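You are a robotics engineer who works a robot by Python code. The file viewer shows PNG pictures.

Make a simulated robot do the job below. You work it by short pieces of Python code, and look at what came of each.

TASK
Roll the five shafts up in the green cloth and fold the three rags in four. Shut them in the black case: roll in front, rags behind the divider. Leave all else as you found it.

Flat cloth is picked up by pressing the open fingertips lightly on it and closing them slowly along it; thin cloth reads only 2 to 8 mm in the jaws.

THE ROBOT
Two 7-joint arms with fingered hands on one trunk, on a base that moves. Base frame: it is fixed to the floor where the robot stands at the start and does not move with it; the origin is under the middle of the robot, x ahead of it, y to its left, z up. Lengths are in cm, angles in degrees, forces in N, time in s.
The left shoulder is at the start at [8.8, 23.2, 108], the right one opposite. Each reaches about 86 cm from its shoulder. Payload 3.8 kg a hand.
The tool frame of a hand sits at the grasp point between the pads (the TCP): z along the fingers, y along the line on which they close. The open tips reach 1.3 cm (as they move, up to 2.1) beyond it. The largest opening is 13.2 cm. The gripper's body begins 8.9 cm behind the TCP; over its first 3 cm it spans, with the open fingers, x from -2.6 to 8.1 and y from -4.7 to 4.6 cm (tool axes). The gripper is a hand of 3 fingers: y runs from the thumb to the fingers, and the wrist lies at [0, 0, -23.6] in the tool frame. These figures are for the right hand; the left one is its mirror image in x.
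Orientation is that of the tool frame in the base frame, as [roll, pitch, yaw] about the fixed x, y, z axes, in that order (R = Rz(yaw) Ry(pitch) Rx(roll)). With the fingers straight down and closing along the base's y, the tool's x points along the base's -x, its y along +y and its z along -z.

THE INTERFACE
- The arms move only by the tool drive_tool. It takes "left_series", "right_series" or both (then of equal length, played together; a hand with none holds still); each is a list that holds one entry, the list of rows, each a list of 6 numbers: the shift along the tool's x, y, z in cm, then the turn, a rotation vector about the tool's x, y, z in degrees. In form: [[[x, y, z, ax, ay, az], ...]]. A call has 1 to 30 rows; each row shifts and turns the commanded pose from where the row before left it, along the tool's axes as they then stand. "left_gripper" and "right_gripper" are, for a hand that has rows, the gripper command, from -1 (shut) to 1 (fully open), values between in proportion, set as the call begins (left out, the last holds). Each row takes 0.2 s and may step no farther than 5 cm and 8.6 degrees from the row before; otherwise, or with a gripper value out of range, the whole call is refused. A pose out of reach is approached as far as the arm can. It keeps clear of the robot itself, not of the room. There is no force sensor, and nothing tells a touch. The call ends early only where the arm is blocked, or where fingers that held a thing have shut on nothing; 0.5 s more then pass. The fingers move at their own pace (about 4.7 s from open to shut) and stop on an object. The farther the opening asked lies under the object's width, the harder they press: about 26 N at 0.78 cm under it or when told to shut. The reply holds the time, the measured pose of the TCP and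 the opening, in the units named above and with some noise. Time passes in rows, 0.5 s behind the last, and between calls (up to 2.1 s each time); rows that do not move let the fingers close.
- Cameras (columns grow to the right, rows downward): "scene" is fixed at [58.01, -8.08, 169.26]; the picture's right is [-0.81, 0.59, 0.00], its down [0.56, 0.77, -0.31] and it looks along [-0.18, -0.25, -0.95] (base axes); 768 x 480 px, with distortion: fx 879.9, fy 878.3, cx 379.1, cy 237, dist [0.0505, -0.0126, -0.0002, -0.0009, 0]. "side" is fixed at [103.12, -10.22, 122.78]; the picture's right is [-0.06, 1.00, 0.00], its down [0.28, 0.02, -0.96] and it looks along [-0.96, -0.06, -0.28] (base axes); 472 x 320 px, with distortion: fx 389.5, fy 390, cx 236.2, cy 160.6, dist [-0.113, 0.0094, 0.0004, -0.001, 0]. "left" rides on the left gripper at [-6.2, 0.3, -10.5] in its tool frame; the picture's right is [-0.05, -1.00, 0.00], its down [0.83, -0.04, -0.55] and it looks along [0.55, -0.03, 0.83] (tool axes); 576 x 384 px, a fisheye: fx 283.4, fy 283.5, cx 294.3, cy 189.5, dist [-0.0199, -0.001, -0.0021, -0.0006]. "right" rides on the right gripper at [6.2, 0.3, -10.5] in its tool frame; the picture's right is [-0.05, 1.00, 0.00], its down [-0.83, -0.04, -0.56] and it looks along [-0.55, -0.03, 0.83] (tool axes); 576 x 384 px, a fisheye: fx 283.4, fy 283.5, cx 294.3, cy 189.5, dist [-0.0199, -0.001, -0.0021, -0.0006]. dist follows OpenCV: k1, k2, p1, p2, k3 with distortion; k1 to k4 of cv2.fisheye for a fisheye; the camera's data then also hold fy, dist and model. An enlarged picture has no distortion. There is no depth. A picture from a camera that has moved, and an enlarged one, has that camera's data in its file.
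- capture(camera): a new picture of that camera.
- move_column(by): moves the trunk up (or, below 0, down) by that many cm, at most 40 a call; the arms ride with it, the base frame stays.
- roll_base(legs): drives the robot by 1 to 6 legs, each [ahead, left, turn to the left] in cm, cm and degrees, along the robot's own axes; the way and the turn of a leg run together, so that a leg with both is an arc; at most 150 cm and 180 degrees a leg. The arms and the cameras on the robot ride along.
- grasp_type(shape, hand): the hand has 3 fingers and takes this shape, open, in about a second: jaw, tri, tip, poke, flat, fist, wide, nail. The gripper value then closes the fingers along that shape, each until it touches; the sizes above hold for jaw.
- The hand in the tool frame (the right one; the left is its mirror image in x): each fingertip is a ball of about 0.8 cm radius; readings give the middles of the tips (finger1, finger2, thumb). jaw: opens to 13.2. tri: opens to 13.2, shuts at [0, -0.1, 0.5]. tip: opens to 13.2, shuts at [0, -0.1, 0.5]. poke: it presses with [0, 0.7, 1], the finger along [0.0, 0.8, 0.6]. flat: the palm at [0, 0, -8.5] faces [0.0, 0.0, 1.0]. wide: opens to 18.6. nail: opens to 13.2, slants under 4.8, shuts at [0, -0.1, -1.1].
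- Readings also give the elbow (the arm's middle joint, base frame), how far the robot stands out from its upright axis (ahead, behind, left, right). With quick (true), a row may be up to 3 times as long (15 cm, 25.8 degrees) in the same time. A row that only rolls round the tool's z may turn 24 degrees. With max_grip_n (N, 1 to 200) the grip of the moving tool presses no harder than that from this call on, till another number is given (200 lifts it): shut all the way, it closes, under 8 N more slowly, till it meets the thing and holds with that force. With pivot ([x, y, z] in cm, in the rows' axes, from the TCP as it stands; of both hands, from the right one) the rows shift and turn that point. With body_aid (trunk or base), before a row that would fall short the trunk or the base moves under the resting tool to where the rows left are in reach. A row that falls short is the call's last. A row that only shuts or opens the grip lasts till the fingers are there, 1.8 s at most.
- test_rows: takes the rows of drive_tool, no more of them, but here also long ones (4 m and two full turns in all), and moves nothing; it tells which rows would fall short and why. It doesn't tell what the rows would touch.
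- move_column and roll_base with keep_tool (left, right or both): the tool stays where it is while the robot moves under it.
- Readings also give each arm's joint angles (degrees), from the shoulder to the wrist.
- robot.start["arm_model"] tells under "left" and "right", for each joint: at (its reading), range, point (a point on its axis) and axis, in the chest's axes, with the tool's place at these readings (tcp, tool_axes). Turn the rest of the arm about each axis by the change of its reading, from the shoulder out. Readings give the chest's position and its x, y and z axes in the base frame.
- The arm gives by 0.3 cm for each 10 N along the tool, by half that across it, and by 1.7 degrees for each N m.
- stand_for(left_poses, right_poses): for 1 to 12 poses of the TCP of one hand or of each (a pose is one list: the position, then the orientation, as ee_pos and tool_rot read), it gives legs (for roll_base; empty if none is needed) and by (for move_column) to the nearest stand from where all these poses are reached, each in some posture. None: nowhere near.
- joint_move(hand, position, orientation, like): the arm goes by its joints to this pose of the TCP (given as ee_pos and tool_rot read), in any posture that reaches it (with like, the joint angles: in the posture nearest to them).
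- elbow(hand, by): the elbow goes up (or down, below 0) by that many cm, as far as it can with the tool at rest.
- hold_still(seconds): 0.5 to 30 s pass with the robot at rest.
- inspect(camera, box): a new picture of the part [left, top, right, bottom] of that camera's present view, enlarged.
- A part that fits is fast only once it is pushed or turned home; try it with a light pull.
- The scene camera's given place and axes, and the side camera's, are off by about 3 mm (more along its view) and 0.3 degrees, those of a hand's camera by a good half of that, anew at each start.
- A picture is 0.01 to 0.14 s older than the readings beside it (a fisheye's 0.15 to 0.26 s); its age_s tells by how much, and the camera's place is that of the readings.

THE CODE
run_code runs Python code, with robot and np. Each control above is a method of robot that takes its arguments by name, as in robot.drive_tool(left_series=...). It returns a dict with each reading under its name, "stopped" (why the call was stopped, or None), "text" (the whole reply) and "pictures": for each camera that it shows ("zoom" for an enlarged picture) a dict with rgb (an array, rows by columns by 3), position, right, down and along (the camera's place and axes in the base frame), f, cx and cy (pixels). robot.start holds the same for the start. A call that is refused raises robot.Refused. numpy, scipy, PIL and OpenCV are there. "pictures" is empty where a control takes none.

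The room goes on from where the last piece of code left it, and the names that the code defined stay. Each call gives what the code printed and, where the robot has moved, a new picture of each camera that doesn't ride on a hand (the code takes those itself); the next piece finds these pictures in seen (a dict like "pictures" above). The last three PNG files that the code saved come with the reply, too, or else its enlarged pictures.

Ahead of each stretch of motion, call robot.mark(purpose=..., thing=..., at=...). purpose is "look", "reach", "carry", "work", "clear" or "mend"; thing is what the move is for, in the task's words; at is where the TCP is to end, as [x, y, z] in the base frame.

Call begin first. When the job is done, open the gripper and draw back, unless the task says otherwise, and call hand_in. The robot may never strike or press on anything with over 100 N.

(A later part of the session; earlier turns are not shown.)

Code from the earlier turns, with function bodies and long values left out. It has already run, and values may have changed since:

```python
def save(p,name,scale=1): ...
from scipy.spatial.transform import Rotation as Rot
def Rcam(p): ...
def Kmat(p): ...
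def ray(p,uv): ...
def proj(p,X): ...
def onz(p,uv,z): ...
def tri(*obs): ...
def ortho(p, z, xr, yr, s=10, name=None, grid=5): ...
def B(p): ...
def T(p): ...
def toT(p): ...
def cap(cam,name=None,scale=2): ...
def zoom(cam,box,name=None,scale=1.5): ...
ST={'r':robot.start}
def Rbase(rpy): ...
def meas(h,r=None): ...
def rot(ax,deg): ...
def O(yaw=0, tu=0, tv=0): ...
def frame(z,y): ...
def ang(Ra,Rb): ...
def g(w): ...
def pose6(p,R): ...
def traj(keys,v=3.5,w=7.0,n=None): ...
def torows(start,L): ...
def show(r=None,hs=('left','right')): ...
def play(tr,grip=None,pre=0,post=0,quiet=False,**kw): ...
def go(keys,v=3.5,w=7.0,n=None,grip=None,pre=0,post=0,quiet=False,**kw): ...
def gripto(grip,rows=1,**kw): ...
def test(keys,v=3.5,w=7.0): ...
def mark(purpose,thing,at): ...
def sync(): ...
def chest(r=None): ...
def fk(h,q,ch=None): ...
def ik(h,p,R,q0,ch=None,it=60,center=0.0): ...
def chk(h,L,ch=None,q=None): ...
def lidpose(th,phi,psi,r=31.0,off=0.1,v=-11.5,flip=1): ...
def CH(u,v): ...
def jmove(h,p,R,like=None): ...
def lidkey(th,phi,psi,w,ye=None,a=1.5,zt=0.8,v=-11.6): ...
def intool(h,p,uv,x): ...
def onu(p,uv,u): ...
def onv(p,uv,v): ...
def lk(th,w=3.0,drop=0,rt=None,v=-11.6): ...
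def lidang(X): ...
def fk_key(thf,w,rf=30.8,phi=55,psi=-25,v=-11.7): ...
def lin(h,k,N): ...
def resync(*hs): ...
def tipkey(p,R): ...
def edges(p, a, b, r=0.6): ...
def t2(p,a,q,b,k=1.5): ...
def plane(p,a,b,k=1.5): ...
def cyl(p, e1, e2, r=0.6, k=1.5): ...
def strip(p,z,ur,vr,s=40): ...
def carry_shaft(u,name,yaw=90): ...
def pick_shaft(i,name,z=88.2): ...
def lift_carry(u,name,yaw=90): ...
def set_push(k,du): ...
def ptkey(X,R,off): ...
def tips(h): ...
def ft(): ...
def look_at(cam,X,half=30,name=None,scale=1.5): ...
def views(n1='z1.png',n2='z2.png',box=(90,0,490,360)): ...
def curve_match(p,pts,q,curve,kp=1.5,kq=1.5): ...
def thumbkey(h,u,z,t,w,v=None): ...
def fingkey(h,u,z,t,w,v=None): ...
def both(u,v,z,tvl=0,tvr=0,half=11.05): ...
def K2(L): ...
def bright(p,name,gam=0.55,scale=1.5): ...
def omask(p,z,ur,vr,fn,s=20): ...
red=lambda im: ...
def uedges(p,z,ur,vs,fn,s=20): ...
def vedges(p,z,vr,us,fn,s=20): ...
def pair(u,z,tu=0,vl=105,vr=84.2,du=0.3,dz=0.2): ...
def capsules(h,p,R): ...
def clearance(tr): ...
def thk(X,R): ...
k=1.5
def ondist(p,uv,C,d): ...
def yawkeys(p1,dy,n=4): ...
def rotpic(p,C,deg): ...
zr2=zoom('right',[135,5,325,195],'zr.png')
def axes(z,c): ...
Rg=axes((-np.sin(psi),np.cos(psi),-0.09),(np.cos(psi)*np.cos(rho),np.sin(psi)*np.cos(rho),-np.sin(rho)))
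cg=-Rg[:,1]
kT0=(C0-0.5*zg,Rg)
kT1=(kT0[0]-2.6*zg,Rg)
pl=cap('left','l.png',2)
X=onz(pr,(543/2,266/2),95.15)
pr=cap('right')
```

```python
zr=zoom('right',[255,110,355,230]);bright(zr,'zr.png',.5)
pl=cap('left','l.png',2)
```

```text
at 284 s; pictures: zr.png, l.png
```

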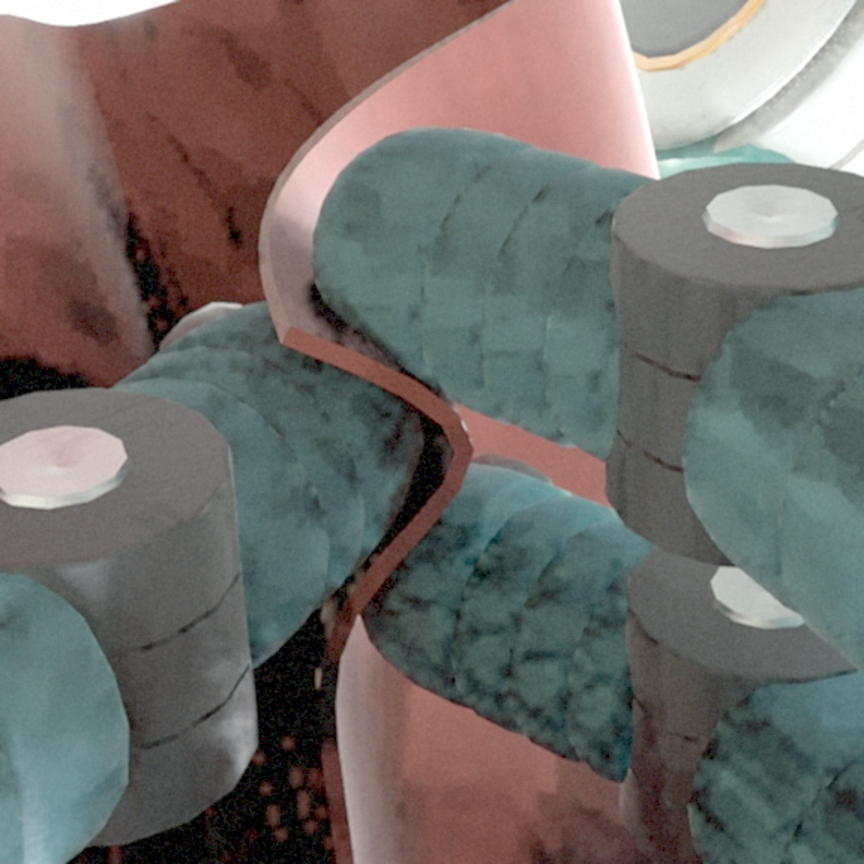

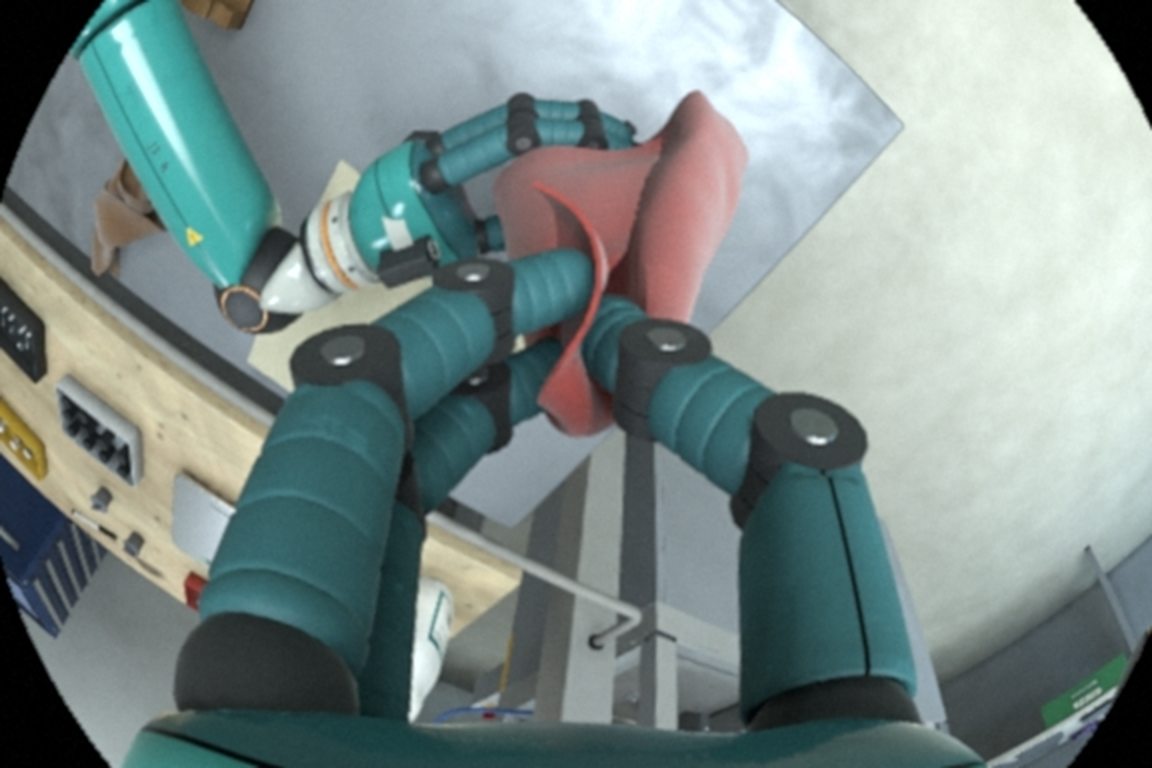

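```python
def slerp(A,Bm,s): return A@Rot.from_rotvec(s*Rot.from_matrix(A.T@Bm).as_rotvec()).as_matrix()
kl=[((48,100,116.6),O(-95,3,-3)),((49,101,116.3),O(-30,4,-4)),((52,103,115.5),O(35,4,-6)),((56,104.7,114.5),O(90,0,-8))]
kr=[((49.5,95,100),slerp(Rg,O(90,0,70),0.45)),((49,89.5,104.5),O(90,0,62)),((52,86.5,110),O(90,0,35)),((56.3,85.6,114.7),O(90,0,8))]
tr=traj({'left':kl,'right':kr},w=7.5)
print(clearance(tr));print(np.round([np.linalg.norm(a[0]+a[1][:,2]*.55-b[0]-b[1][:,2]*.55) for a,b in zip(tr['left'],tr['right'])],1))
r=test({'left':kl,'right':kr},w=7.5)
if 'every row' in r['text']:
    mark('mend','the red rag',(56,95,114.5))
    play(tr)
    pl=cap('left','l.png',2);pr=cap('right','r.png',2)
```

```text
[14.1 13.8 13.7 13.5 13.2 12.8 12.5 12.3 12.  11.8 11.7 11.6 11.5 11.5 11.5 11.5 11.5 11.5 11.5 11.6 11.7 11.8 11.9 12.1 12.2 12.4 12.5 12.7 12.1
 11.1 10.3  9.7  9.4  9.1]
[19.3 18.9 18.5 18.1 17.7 17.3 17.  16.7 16.5 16.3 16.1 16.  16.  15.9 15.9 15.9 15.9 15.9 16.  16.  16.2 16.3 16.5 16.6 16.8 17.  17.2 17.4 17.6
 17.9 18.2 18.5 18.7 19. ]
34 rows: every row is in reach
left fingertips at the last pose, as now bent (base frame): [[68.9, 97.7, 113.7], [68.5, 95.3, 114.0], [69.8, 96.4, 113.9]]
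right fingertips at the last pose, as now bent (base frame): [[66.4, 76.5, 114.0], [66.6, 78.9, 114.3], [67.7, 77.6, 114.2]]
left p [ 56.11 104.75 114.44] err [ 0.11  0.05 -0.06] aerr 0.1 w 0.0 q [157.5, 58.8, -96.4, 78.3, -48.0, 97.6, 54.1] elb [ 37. 129. 129.]
right p [ 56.41  85.7  114.72] err [0.11 0.1  0.02] aerr 0.2 w 0.0 q [154.0, 57.0, -90.4, 75.9, -51.1, 100.5, 54.8] elb [ 38.  61. 128.]
t 291.3 stopped None chest [ 10.27  95.22 106.36]
at 292 s; pictures: scene, side, l.png, r.png
```

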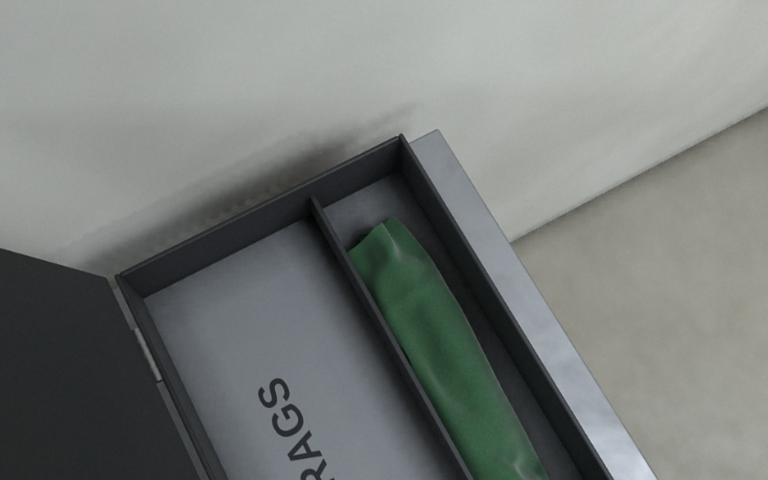

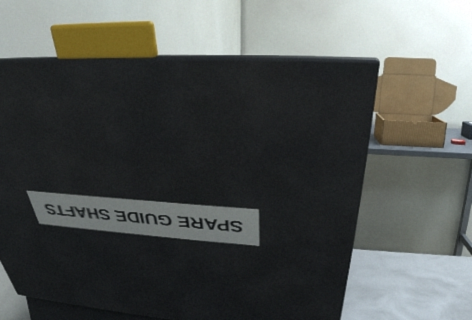

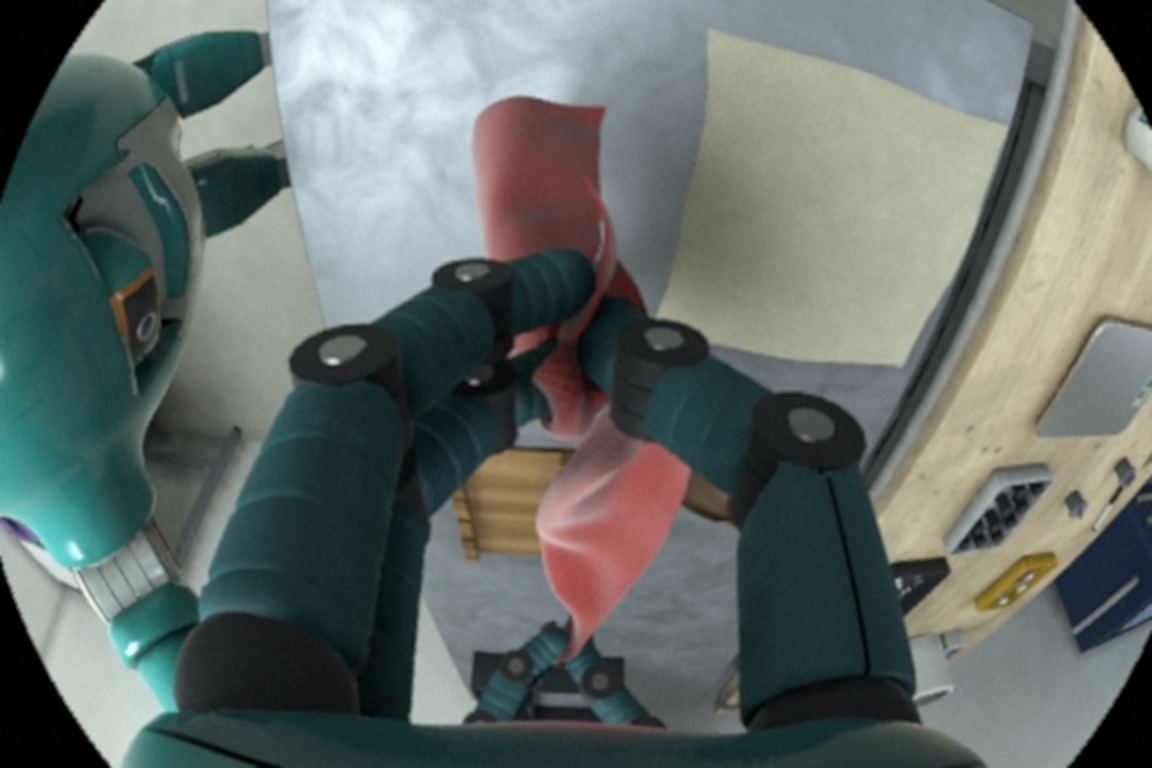

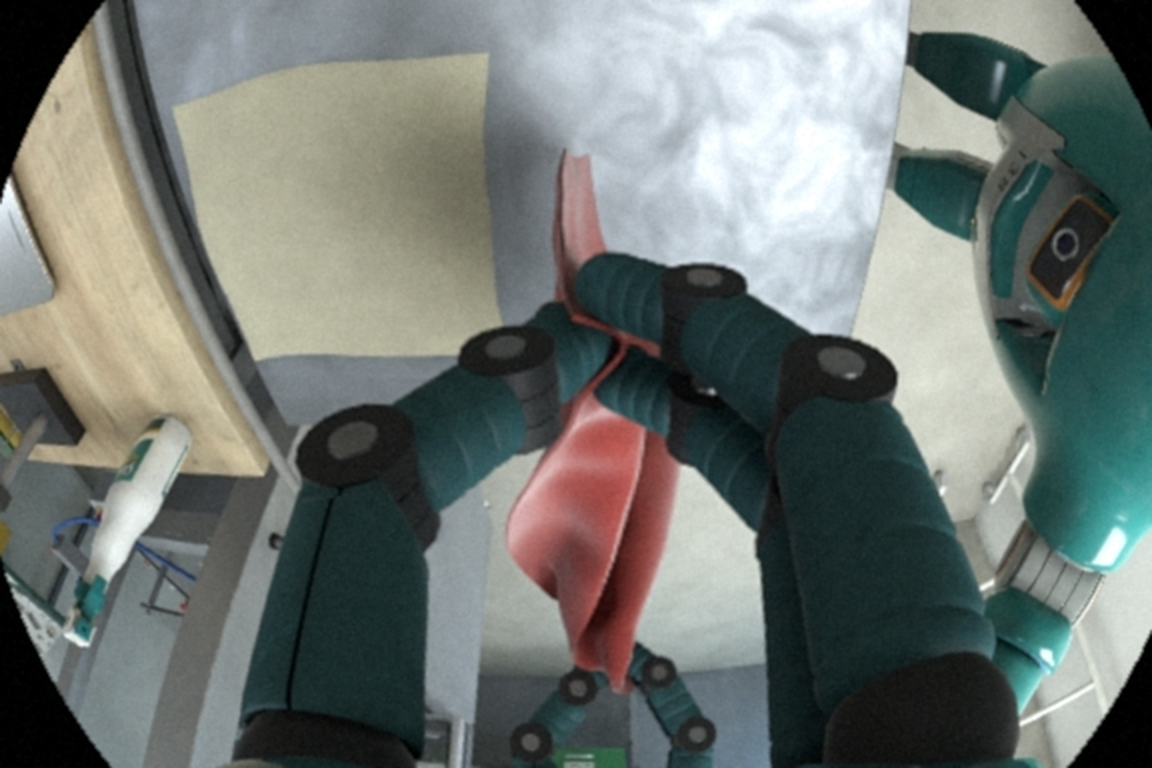

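```python
go({'left':[((56,105.9,114.5),O(90,0,-8))],'right':[((56.3,84.4,114.7),O(90,0,8))]},v=0.4,post=1)
pl=cap('left','l.png',2);pr=cap('right','r.png',2)
```

```text
left p [ 56.05 105.94 114.43] err [ 0.05  0.04 -0.07] aerr 0.2 w 0.0 q [157.3, 60.5, -96.3, 79.2, -48.4, 98.1, 53.3] elb [ 37. 130. 129.]
right p [ 56.32  84.48 114.71] err [0.02 0.08 0.01] aerr 0.3 w 0.0 q [153.8, 58.8, -90.3, 77.0, -51.3, 100.8, 54.2] elb [ 38.  60. 128.]
t 294.4 stopped None chest [ 10.28  95.19 106.36]
at 295 s; pictures: scene, side, l.png, r.png
```

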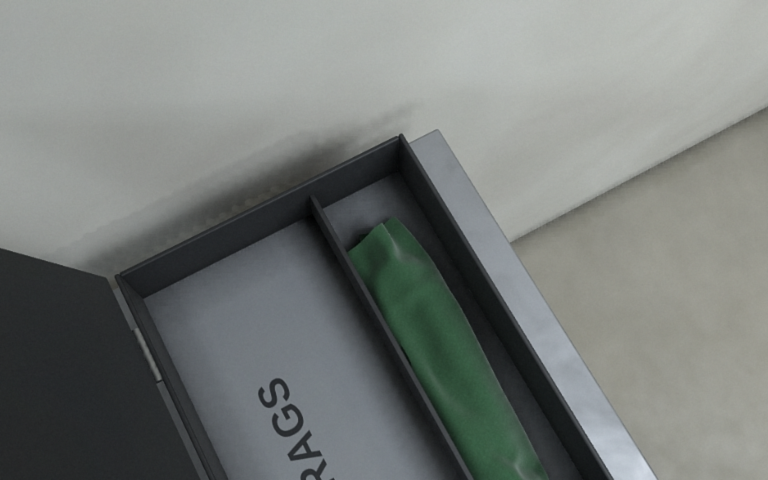

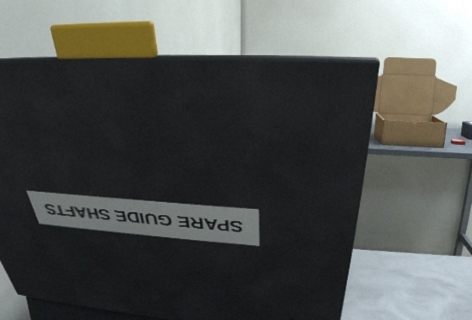

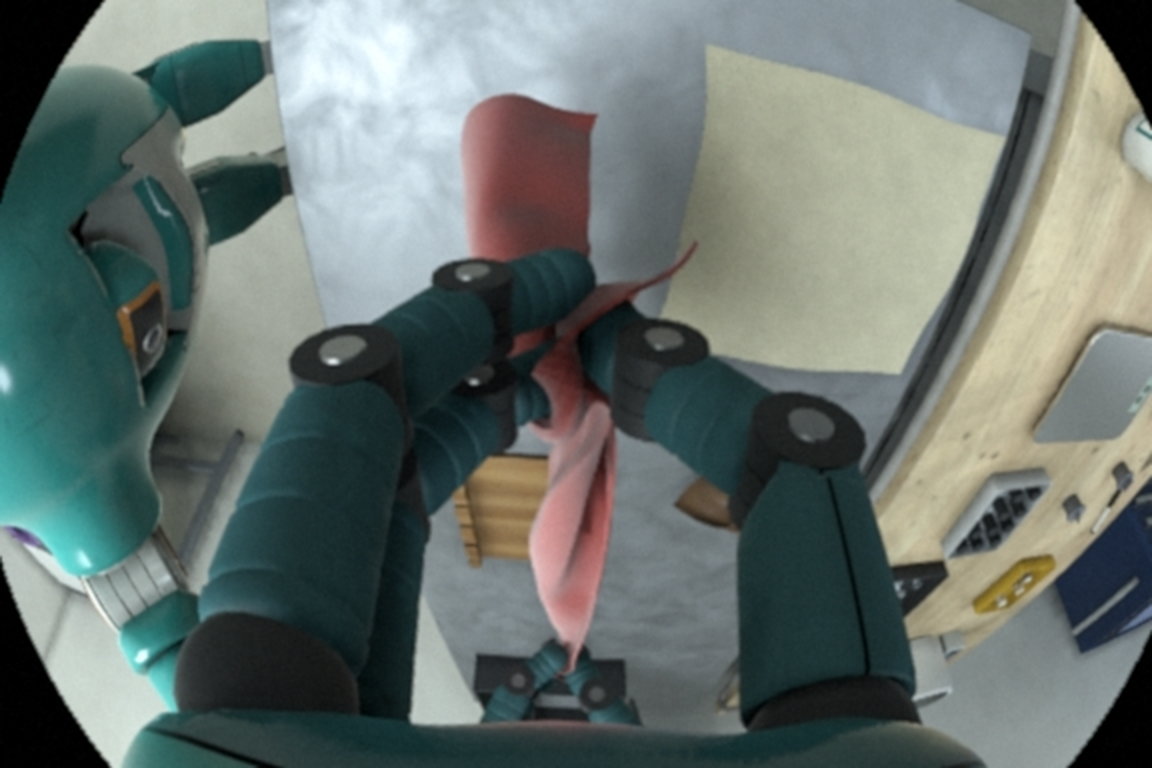

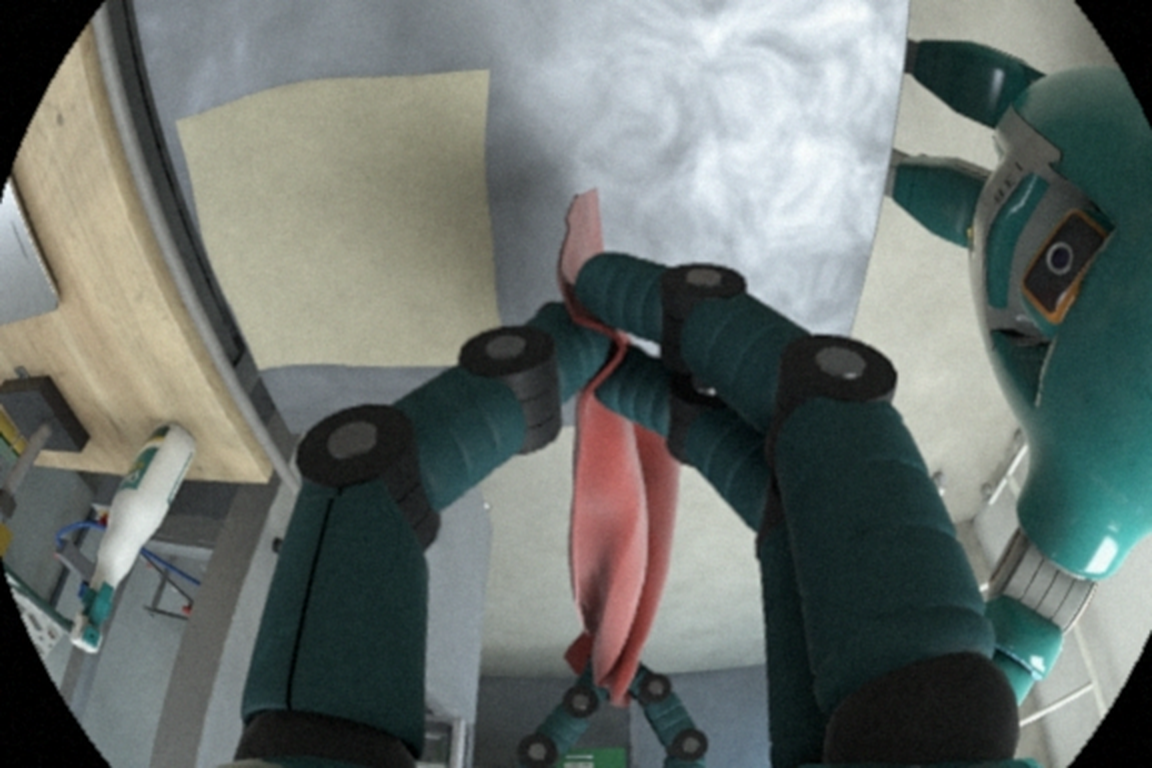

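```python
zl=zoom('left',[215,30,375,240],'zl.png')
zr=zoom('right',[255,200,365,370],'zr.png')
z3=zoom('left',[240,190,340,350],'z3.png')
for d in (20,22,24,26):
    GL=meas('left')[0];GR_=meas('right')[0]
    print(d,'L corner',ondist(pl,(596/2,115/2),GL,d).round(1),'L flute',ondist(pl,(515/2,95/2),GL,d).round(1),'R corner',ondist(pr,(596/2,190/2),GR_,d).round(1))
print('held corner',t2(pl,(696,243),pr,(566,657),2))
```

```text
20 L corner [ 56.3 105.7  94.4] L flute [ 52.1 106.8  94.8] R corner [56.  88.9 95.2]
22 L corner [ 56.4 105.2  92.4] L flute [ 51.9 106.3  92.8] R corner [56.  89.7 93.3]
24 L corner [ 56.4 104.7  90.5] L flute [ 51.7 105.9  90.8] R corner [56.  90.5 91.5]
26 L corner [ 56.5 104.1  88.5] L flute [ 51.4 105.4  88.9] R corner [56.  91.3 89.6]
held corner (array([ 58.53, 107.84, 112.84]), [0.2, 0.2])
at 296 s; pictures: zl.png, zr.png, z3.png
```

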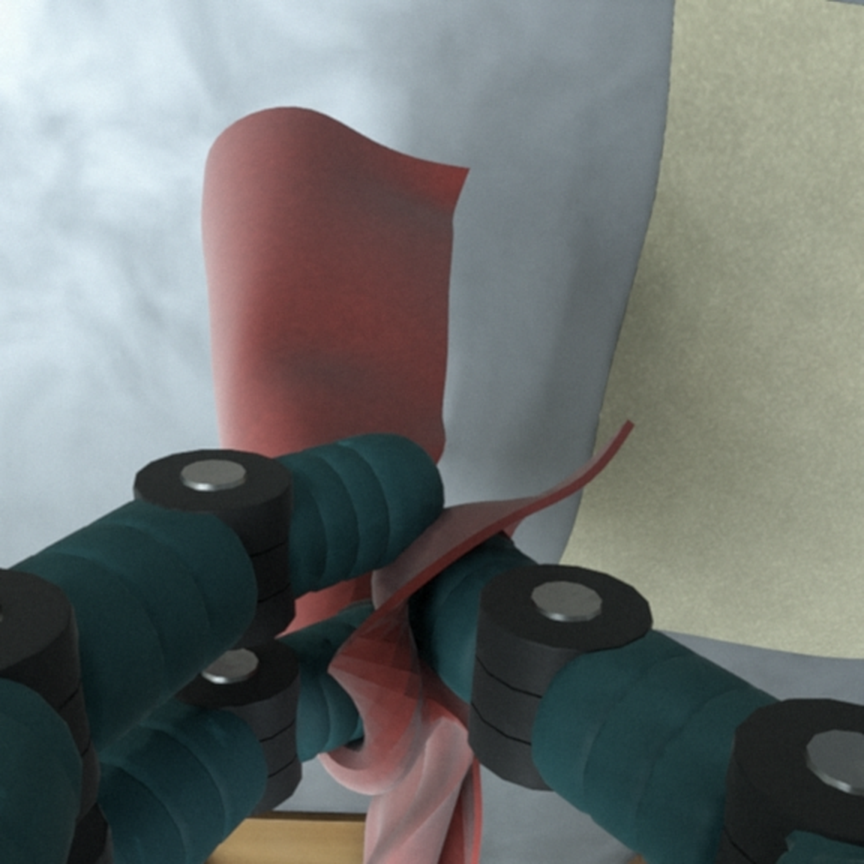

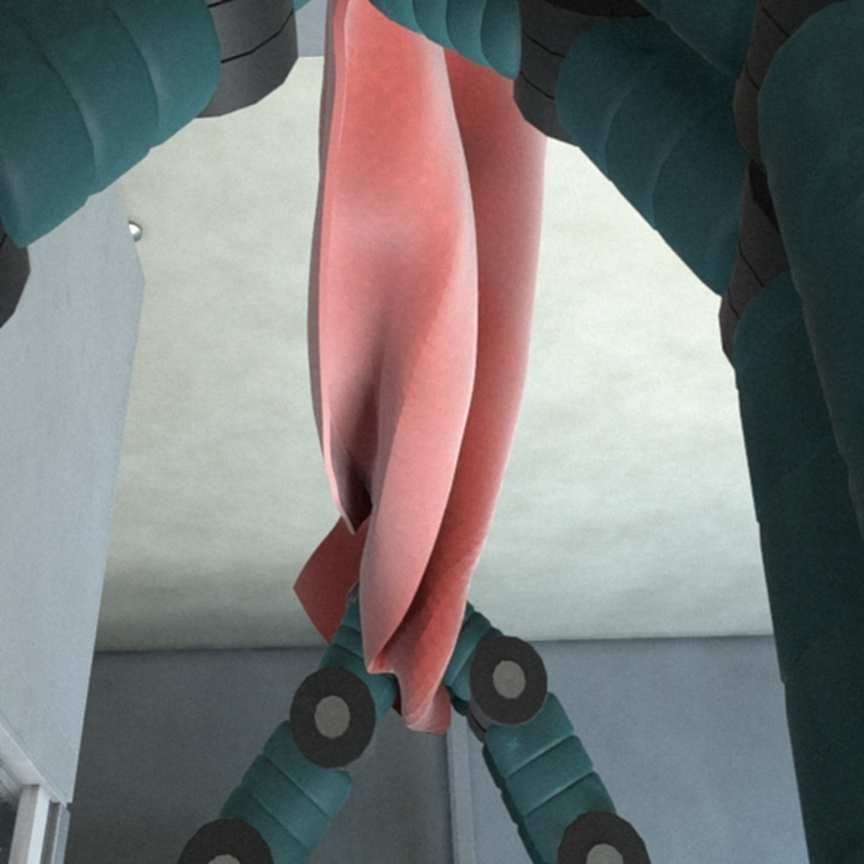

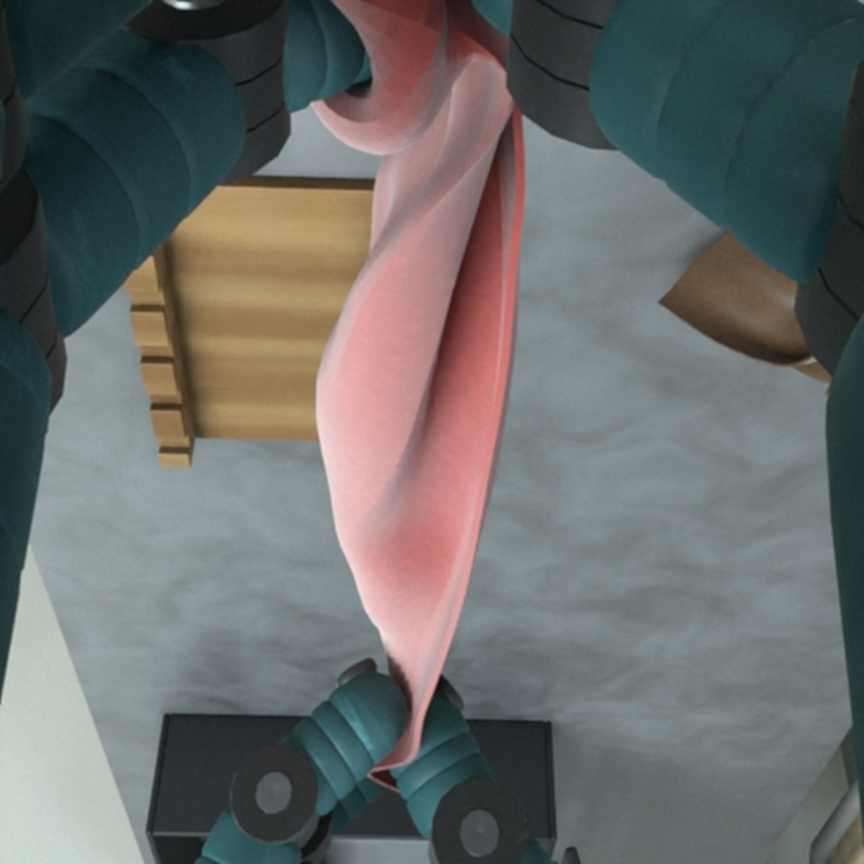

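```python
kl=[((56,105.3,114.2),O(30,0,-14)),((56,105.3,113.5),O(-30,0,-28)),((56,105.8,112.8),O(-75,0,-45)),((56,106.8,112.3),O(-90,0,-55))]
kr=[((56.3,84.4,114.7),O(90,0,8))]*3+[((56.3,84.0,114.7),O(90,0,8))]
tr=traj({'left':kl,'right':kr},w=7.5)
print(clearance(tr))
r=test({'left':kl,'right':kr},w=7.5)
if 'every row' in r['text']:
    play(tr,post=1)
    pl=cap('left','l.png',2);pr=cap('right','r.png',2)
```

```text
[11.6 11.7 12.  12.3 12.8 13.4 13.7 13.3 13.  12.8 12.8 12.8 12.9 13.2 13.6 14.1 14.6 15.2 15.9 16.1 16.2 16.3 16.4 16.7 17.4 17.9]
26 rows: every row is in reach
left fingertips at the last pose, as now bent (base frame): [[69.9, 97.3, 112.9], [69.9, 98.7, 110.9], [69.0, 98.2, 111.9]]
right fingertips at the last pose, as now bent (base frame): [[66.2, 74.9, 113.9], [66.4, 77.3, 114.3], [67.4, 76.0, 114.2]]
left p [ 56.   106.68 112.31] err [ 0.   -0.12  0.01] aerr 0.2 w 0.0 q [111.3, 82.7, -52.4, 96.6, -38.0, 71.3, -133.6] elb [ 35. 143. 114.]
right p [ 56.36  84.25 114.67] err [ 0.06  0.25 -0.03] aerr 0.3 w 0.0 q [154.1, 59.1, -90.2, 76.8, -51.3, 101.2, 53.9] elb [ 38.  60. 128.]
t 301.4 stopped None chest [ 10.33  95.16 106.18]
at 302 s; pictures: scene, side, l.png, r.png
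```

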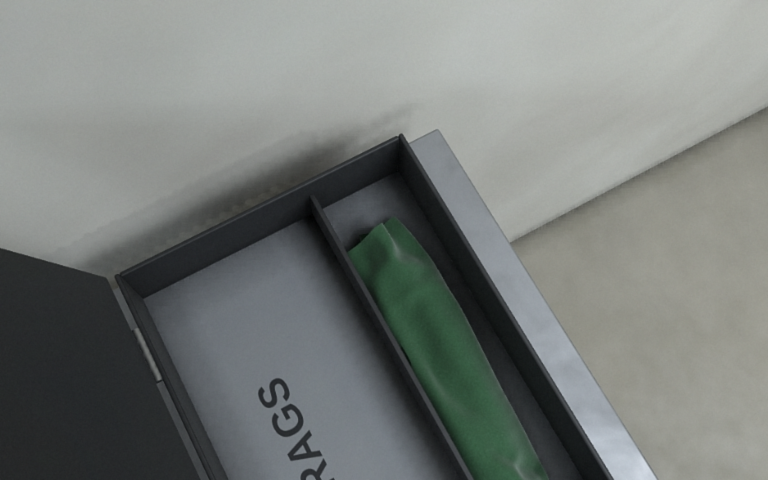

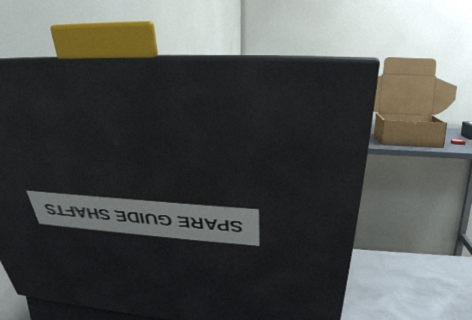

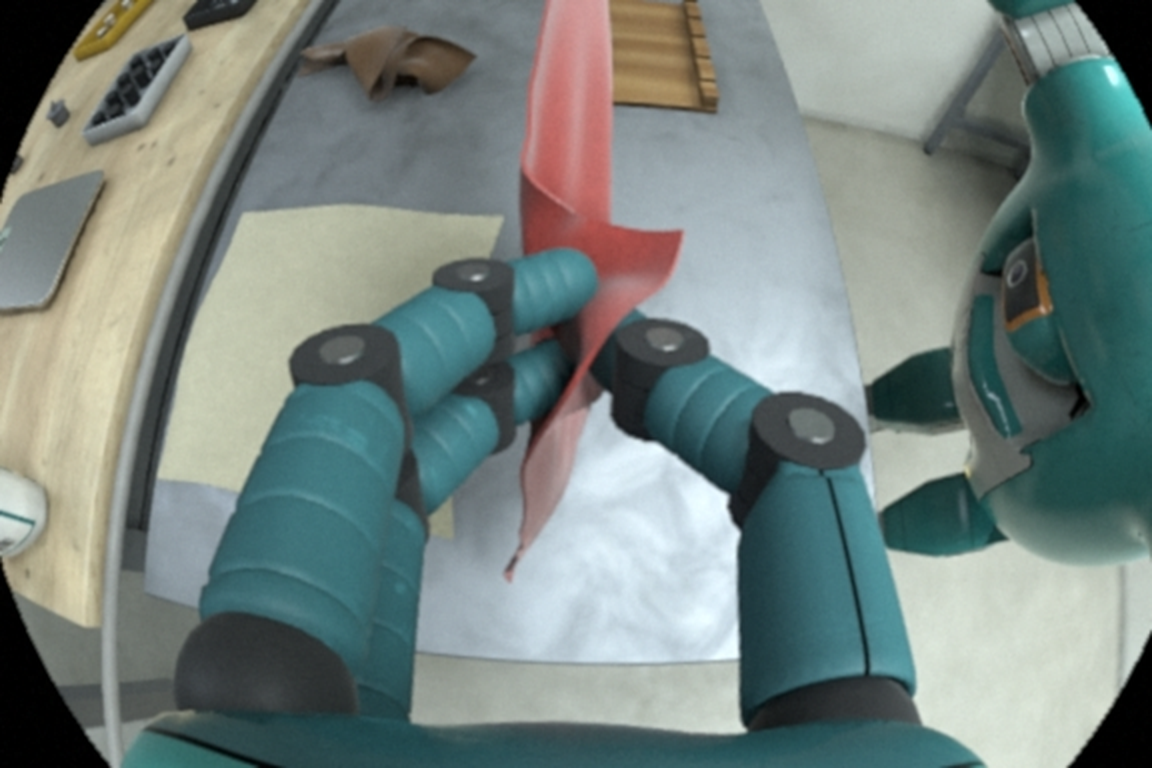

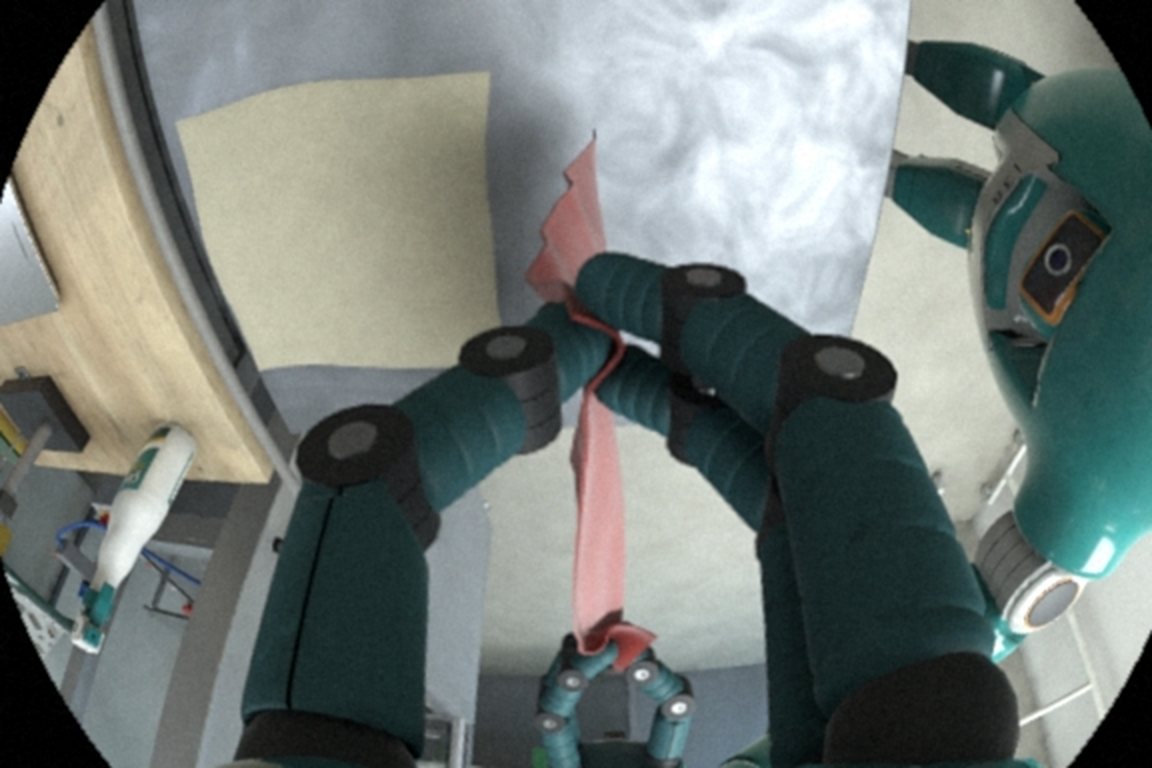

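```python
GL=meas('left')[0];GR_=meas('right')[0]
print('L corner',ondist(pl,(508/2,578/2),GL,23).round(1),'R corner',ondist(pr,(594/2,130/2),GR_,25.4).round(1))
def fb(u,z,ang=90,tu=0):
    a=np.radians(ang)   # direction from the pinch down the sheet: 90 = straight down, 0 = toward me
    return ((u-0.3-2.3*np.cos(a),106.6,z-0.1-2.3*np.sin(a)),O(-90,tu,-55)),((u,84.3,z),O(90,tu,8))
keys=K2([fb(55.5,111.6),fb(51.5,109.2),fb(46,104.3),fb(40.5,98.6)])
r=test(keys,v=2)
if 'every row' in r['text']:
    mark('work','the red rag',(53,95,89))
    go(keys,v=[1.3,1.4,1.8,1.6])
    pl=cap('left','l.png',2);pr=cap('right','r.png',2)
```

```text
L corner [ 59.6 111.3  90.1] R corner [56.  87.  89.4]
12 rows: every row is in reach
left fingertips at the last pose, as now bent (base frame): [[54.1, 99.2, 96.8], [54.3, 100.6, 94.8], [53.3, 100.1, 95.8]]
right fingertips at the last pose, as now bent (base frame): [[50.6, 77.3, 97.8], [50.7, 79.7, 98.2], [51.7, 78.3, 98.1]]
left p [ 40.26 106.57  96.23] err [ 0.06 -0.03  0.03] aerr 0.2 w 0.0 q [83.0, 107.9, -52.6, 140.5, -33.2, 37.7, -148.6] elb [ 22. 149. 115.]
right p [40.64 84.42 98.62] err [0.14 0.12 0.02] aerr 0.3 w 0.0 q [149.8, 75.5, -92.5, 131.5, -57.0, 74.3, 81.9] elb [ 34.  52. 124.]
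t 307.4 stopped None chest [ 10.28  95.2  106.4 ]
at 308 s; pictures: scene, side, l.png, r.png
```

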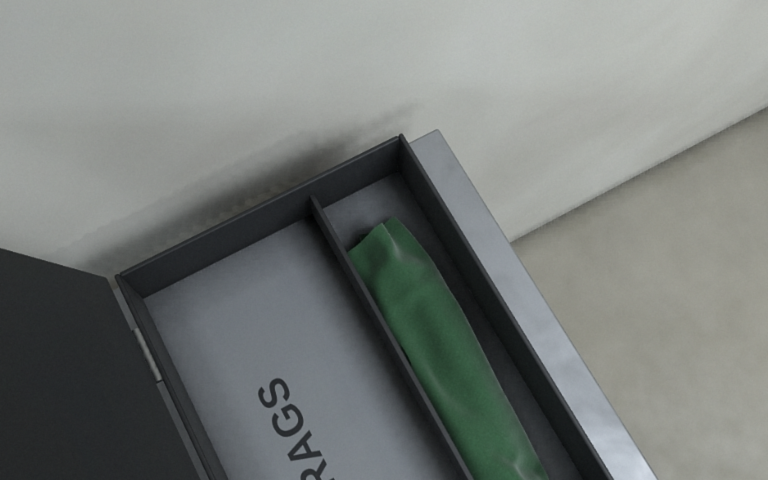

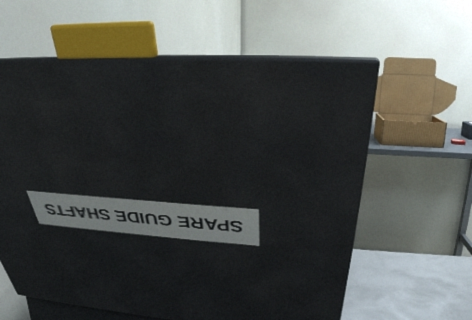

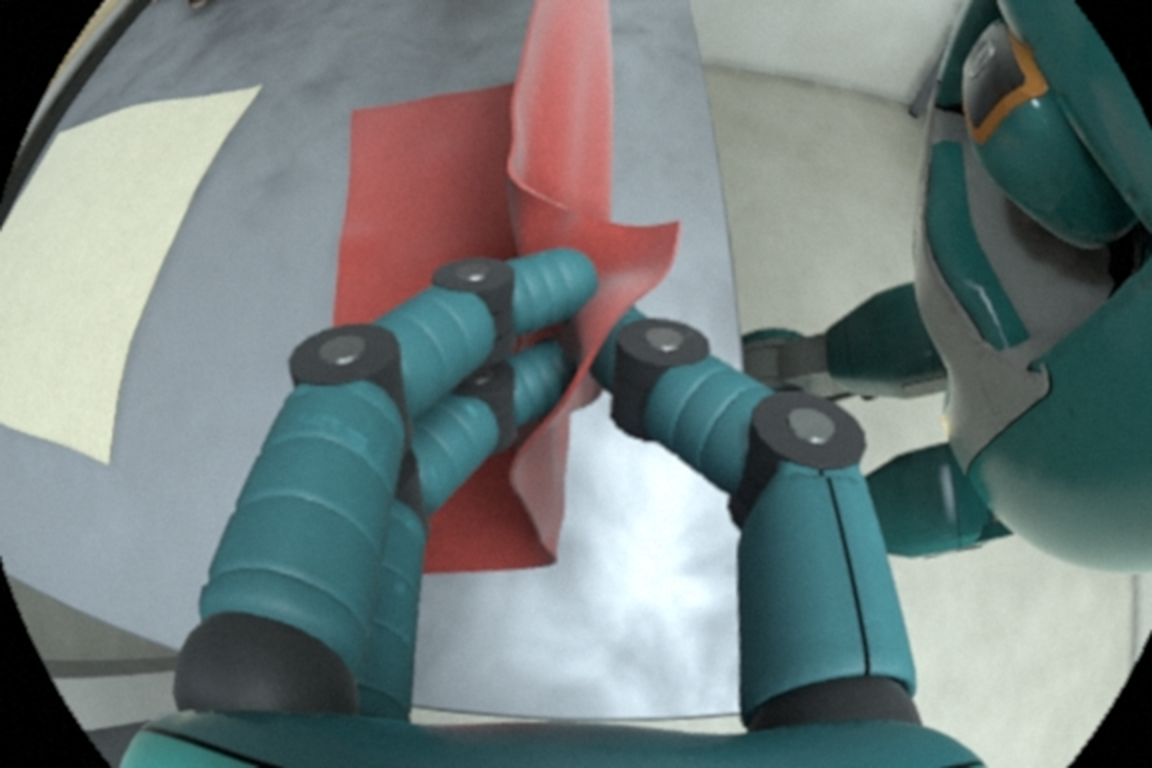

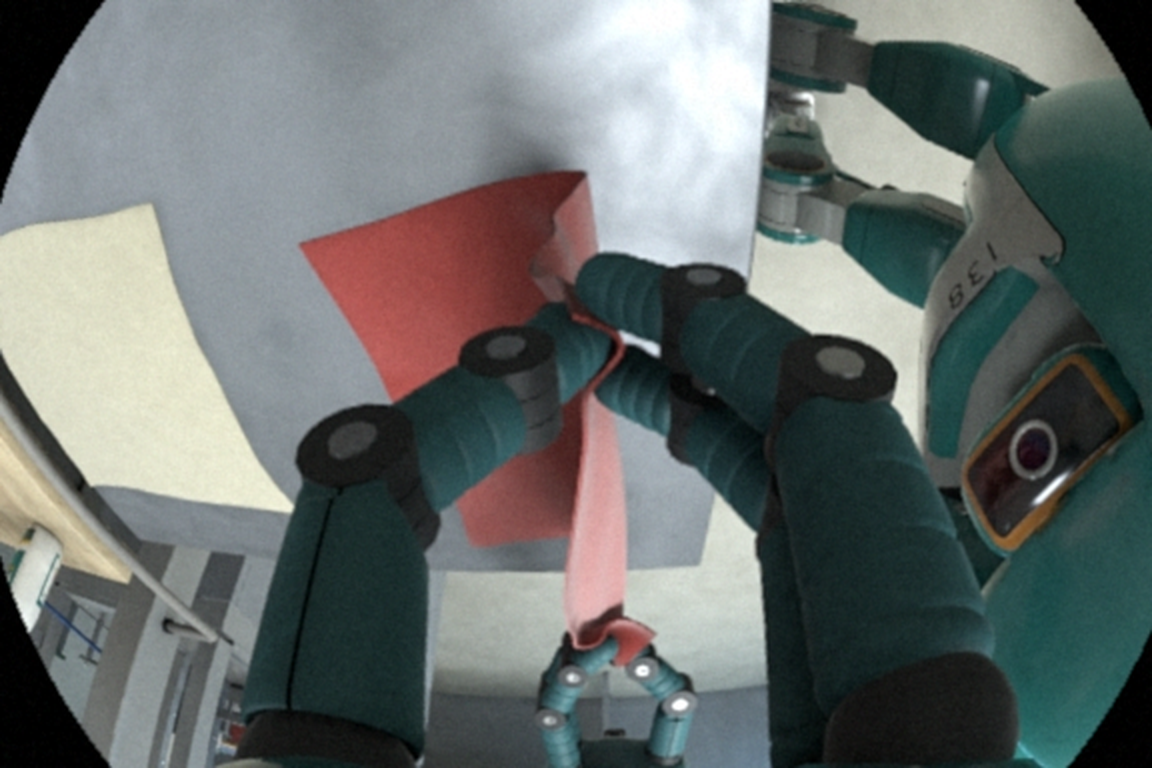

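```python
print('R far corner',onz(pr,(299/2,244/2),86.35),onz(pl,(353/2,110/2),85.8),t2(pr,(299,244),pl,(353,110),2))
print('L far corner',onz(pr,(472/2,546/2),86.35))
print('R bend',onz(pr,(586/2,171/2),86.4),'L bend',onz(pl,(555/2,562/2),85.9))
print('held corner',t2(pl,(679,222),pr,(655,634),2),'edge kink',t2(pl,(510,165),pr,(570,625),2))
print(meas('left')[0]+meas('left')[1][:,2]*.5,meas('right')[0]+meas('right')[1][:,2]*.5)
z3=zoom('right',[265,290,345,345],'z3.png')
zl=zoom('left',[235,50,365,230],'zl.png')
```

```text
R far corner [54.29 87.09 86.35] [54.39 86.86 85.8 ] (array([54.31, 87.17, 86.12]), [0.11, 0.11])
L far corner [ 50.62 112.51  86.35]
R bend [40.66 85.03 86.4 ] L bend [ 40.95 110.61  85.9 ]
held corner (array([ 38.29, 103.86,  97.2 ]), [0.08, 0.08]) edge kink (array([ 42.33, 102.37,  97.18]), [0.02, 0.02])
[ 40.27 106.16  95.94] [40.64 84.49 98.12]
at 308 s; pictures: z3.png, zl.png
```

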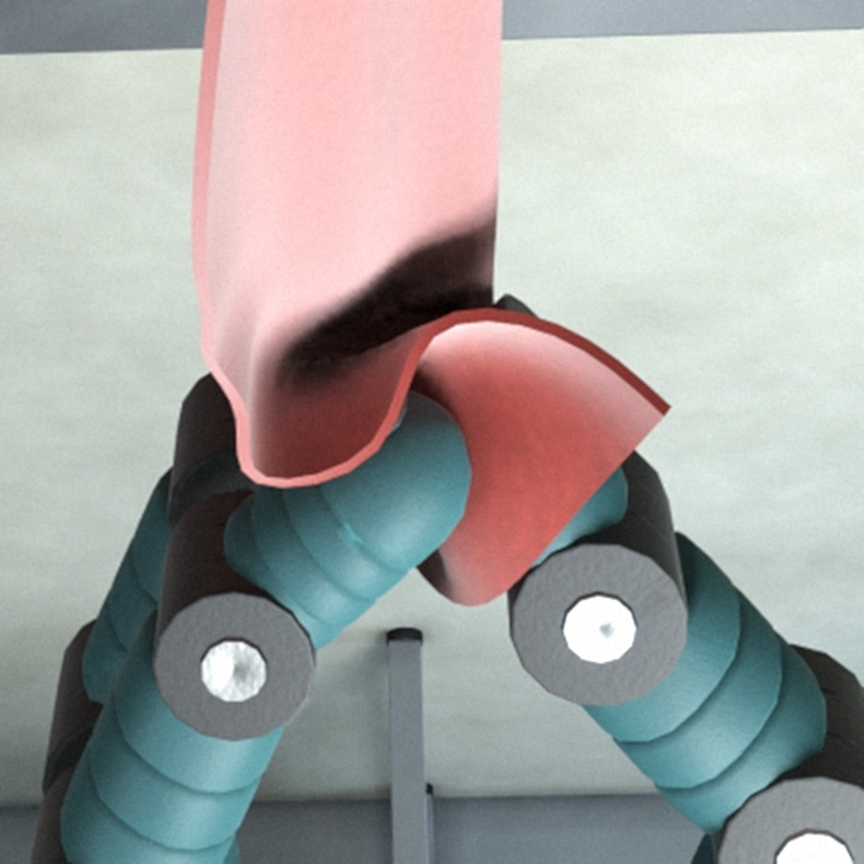

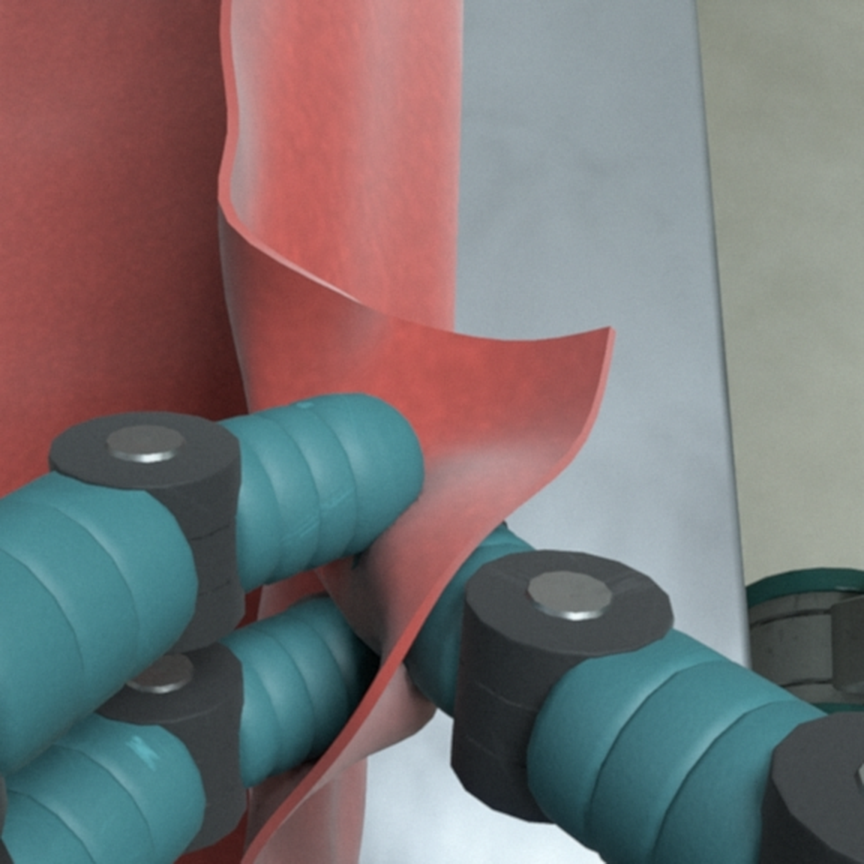

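```python
def pk(X,R): return ptkey(X,R,[0,0,.5])
Z8=rot('z',8)
kl=[pk((37.7,106.55,93.4),O(-90,-12,-52)),pk((41,107.4,92),rot('z',4)@O(-90,-22,-48)),pk((45.4,108.6,88.9),Z8@O(-90,-30,-45))]
kr=[pk((41.5,85.7,98.1),O(92,-3,8)),pk((48,87.4,95),O(96,-14,7)),pk((52.8,88.4,88.6),Z8@O(90,-26,4))]
tr=traj({'left':kl,'right':kr},v=1.3)
print(clearance(tr));print(np.round([np.linalg.norm(a[0]+a[1][:,2]*.5-b[0]-b[1][:,2]*.5) for a,b in zip(tr['left'],tr['right'])],1))
r=test({'left':kl,'right':kr},v=1.3)
if 'every row' in r['text']:
    play(tr)
    pl=cap('left','l.png',2);pr=cap('right','r.png',2)
```

```text
[17.3 17.2 17.2 17.1 17.  16.9 16.9 16.9 16.8 16.8 16.8 16.8 16.8 16.8 16.7]
[21.8 21.7 21.7 21.6 21.5 21.5 21.4 21.4 21.4 21.4 21.4 21.4 21.4 21.5 21.5]
15 rows: every row is in reach
left fingertips at the last pose, as now bent (base frame): [[60.0, 100.9, 89.3], [59.2, 102.5, 87.8], [58.8, 101.8, 89.1]]
right fingertips at the last pose, as now bent (base frame): [[63.4, 79.6, 88.6], [63.3, 82.0, 88.9], [64.4, 80.8, 88.4]]
left p [ 45.54 108.94  89.14] err [ 0.01 -0.04 -0.07] aerr 0.4 w 0.0 q [85.4, 89.2, -62.1, 116.7, -37.8, 59.9, -128.3] elb [ 30. 147. 109.]
right p [53.01 88.5  89.02] err [-0.01  0.1  -0.03] aerr 0.4 w 0.0 q [129.1, 44.9, -97.6, 79.0, -48.3, 92.1, 48.0] elb [ 45.  65. 116.]
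t 311.0 stopped None chest [ 10.28  95.19 106.46]
at 311 s; pictures: scene, side, l.png, r.png
```

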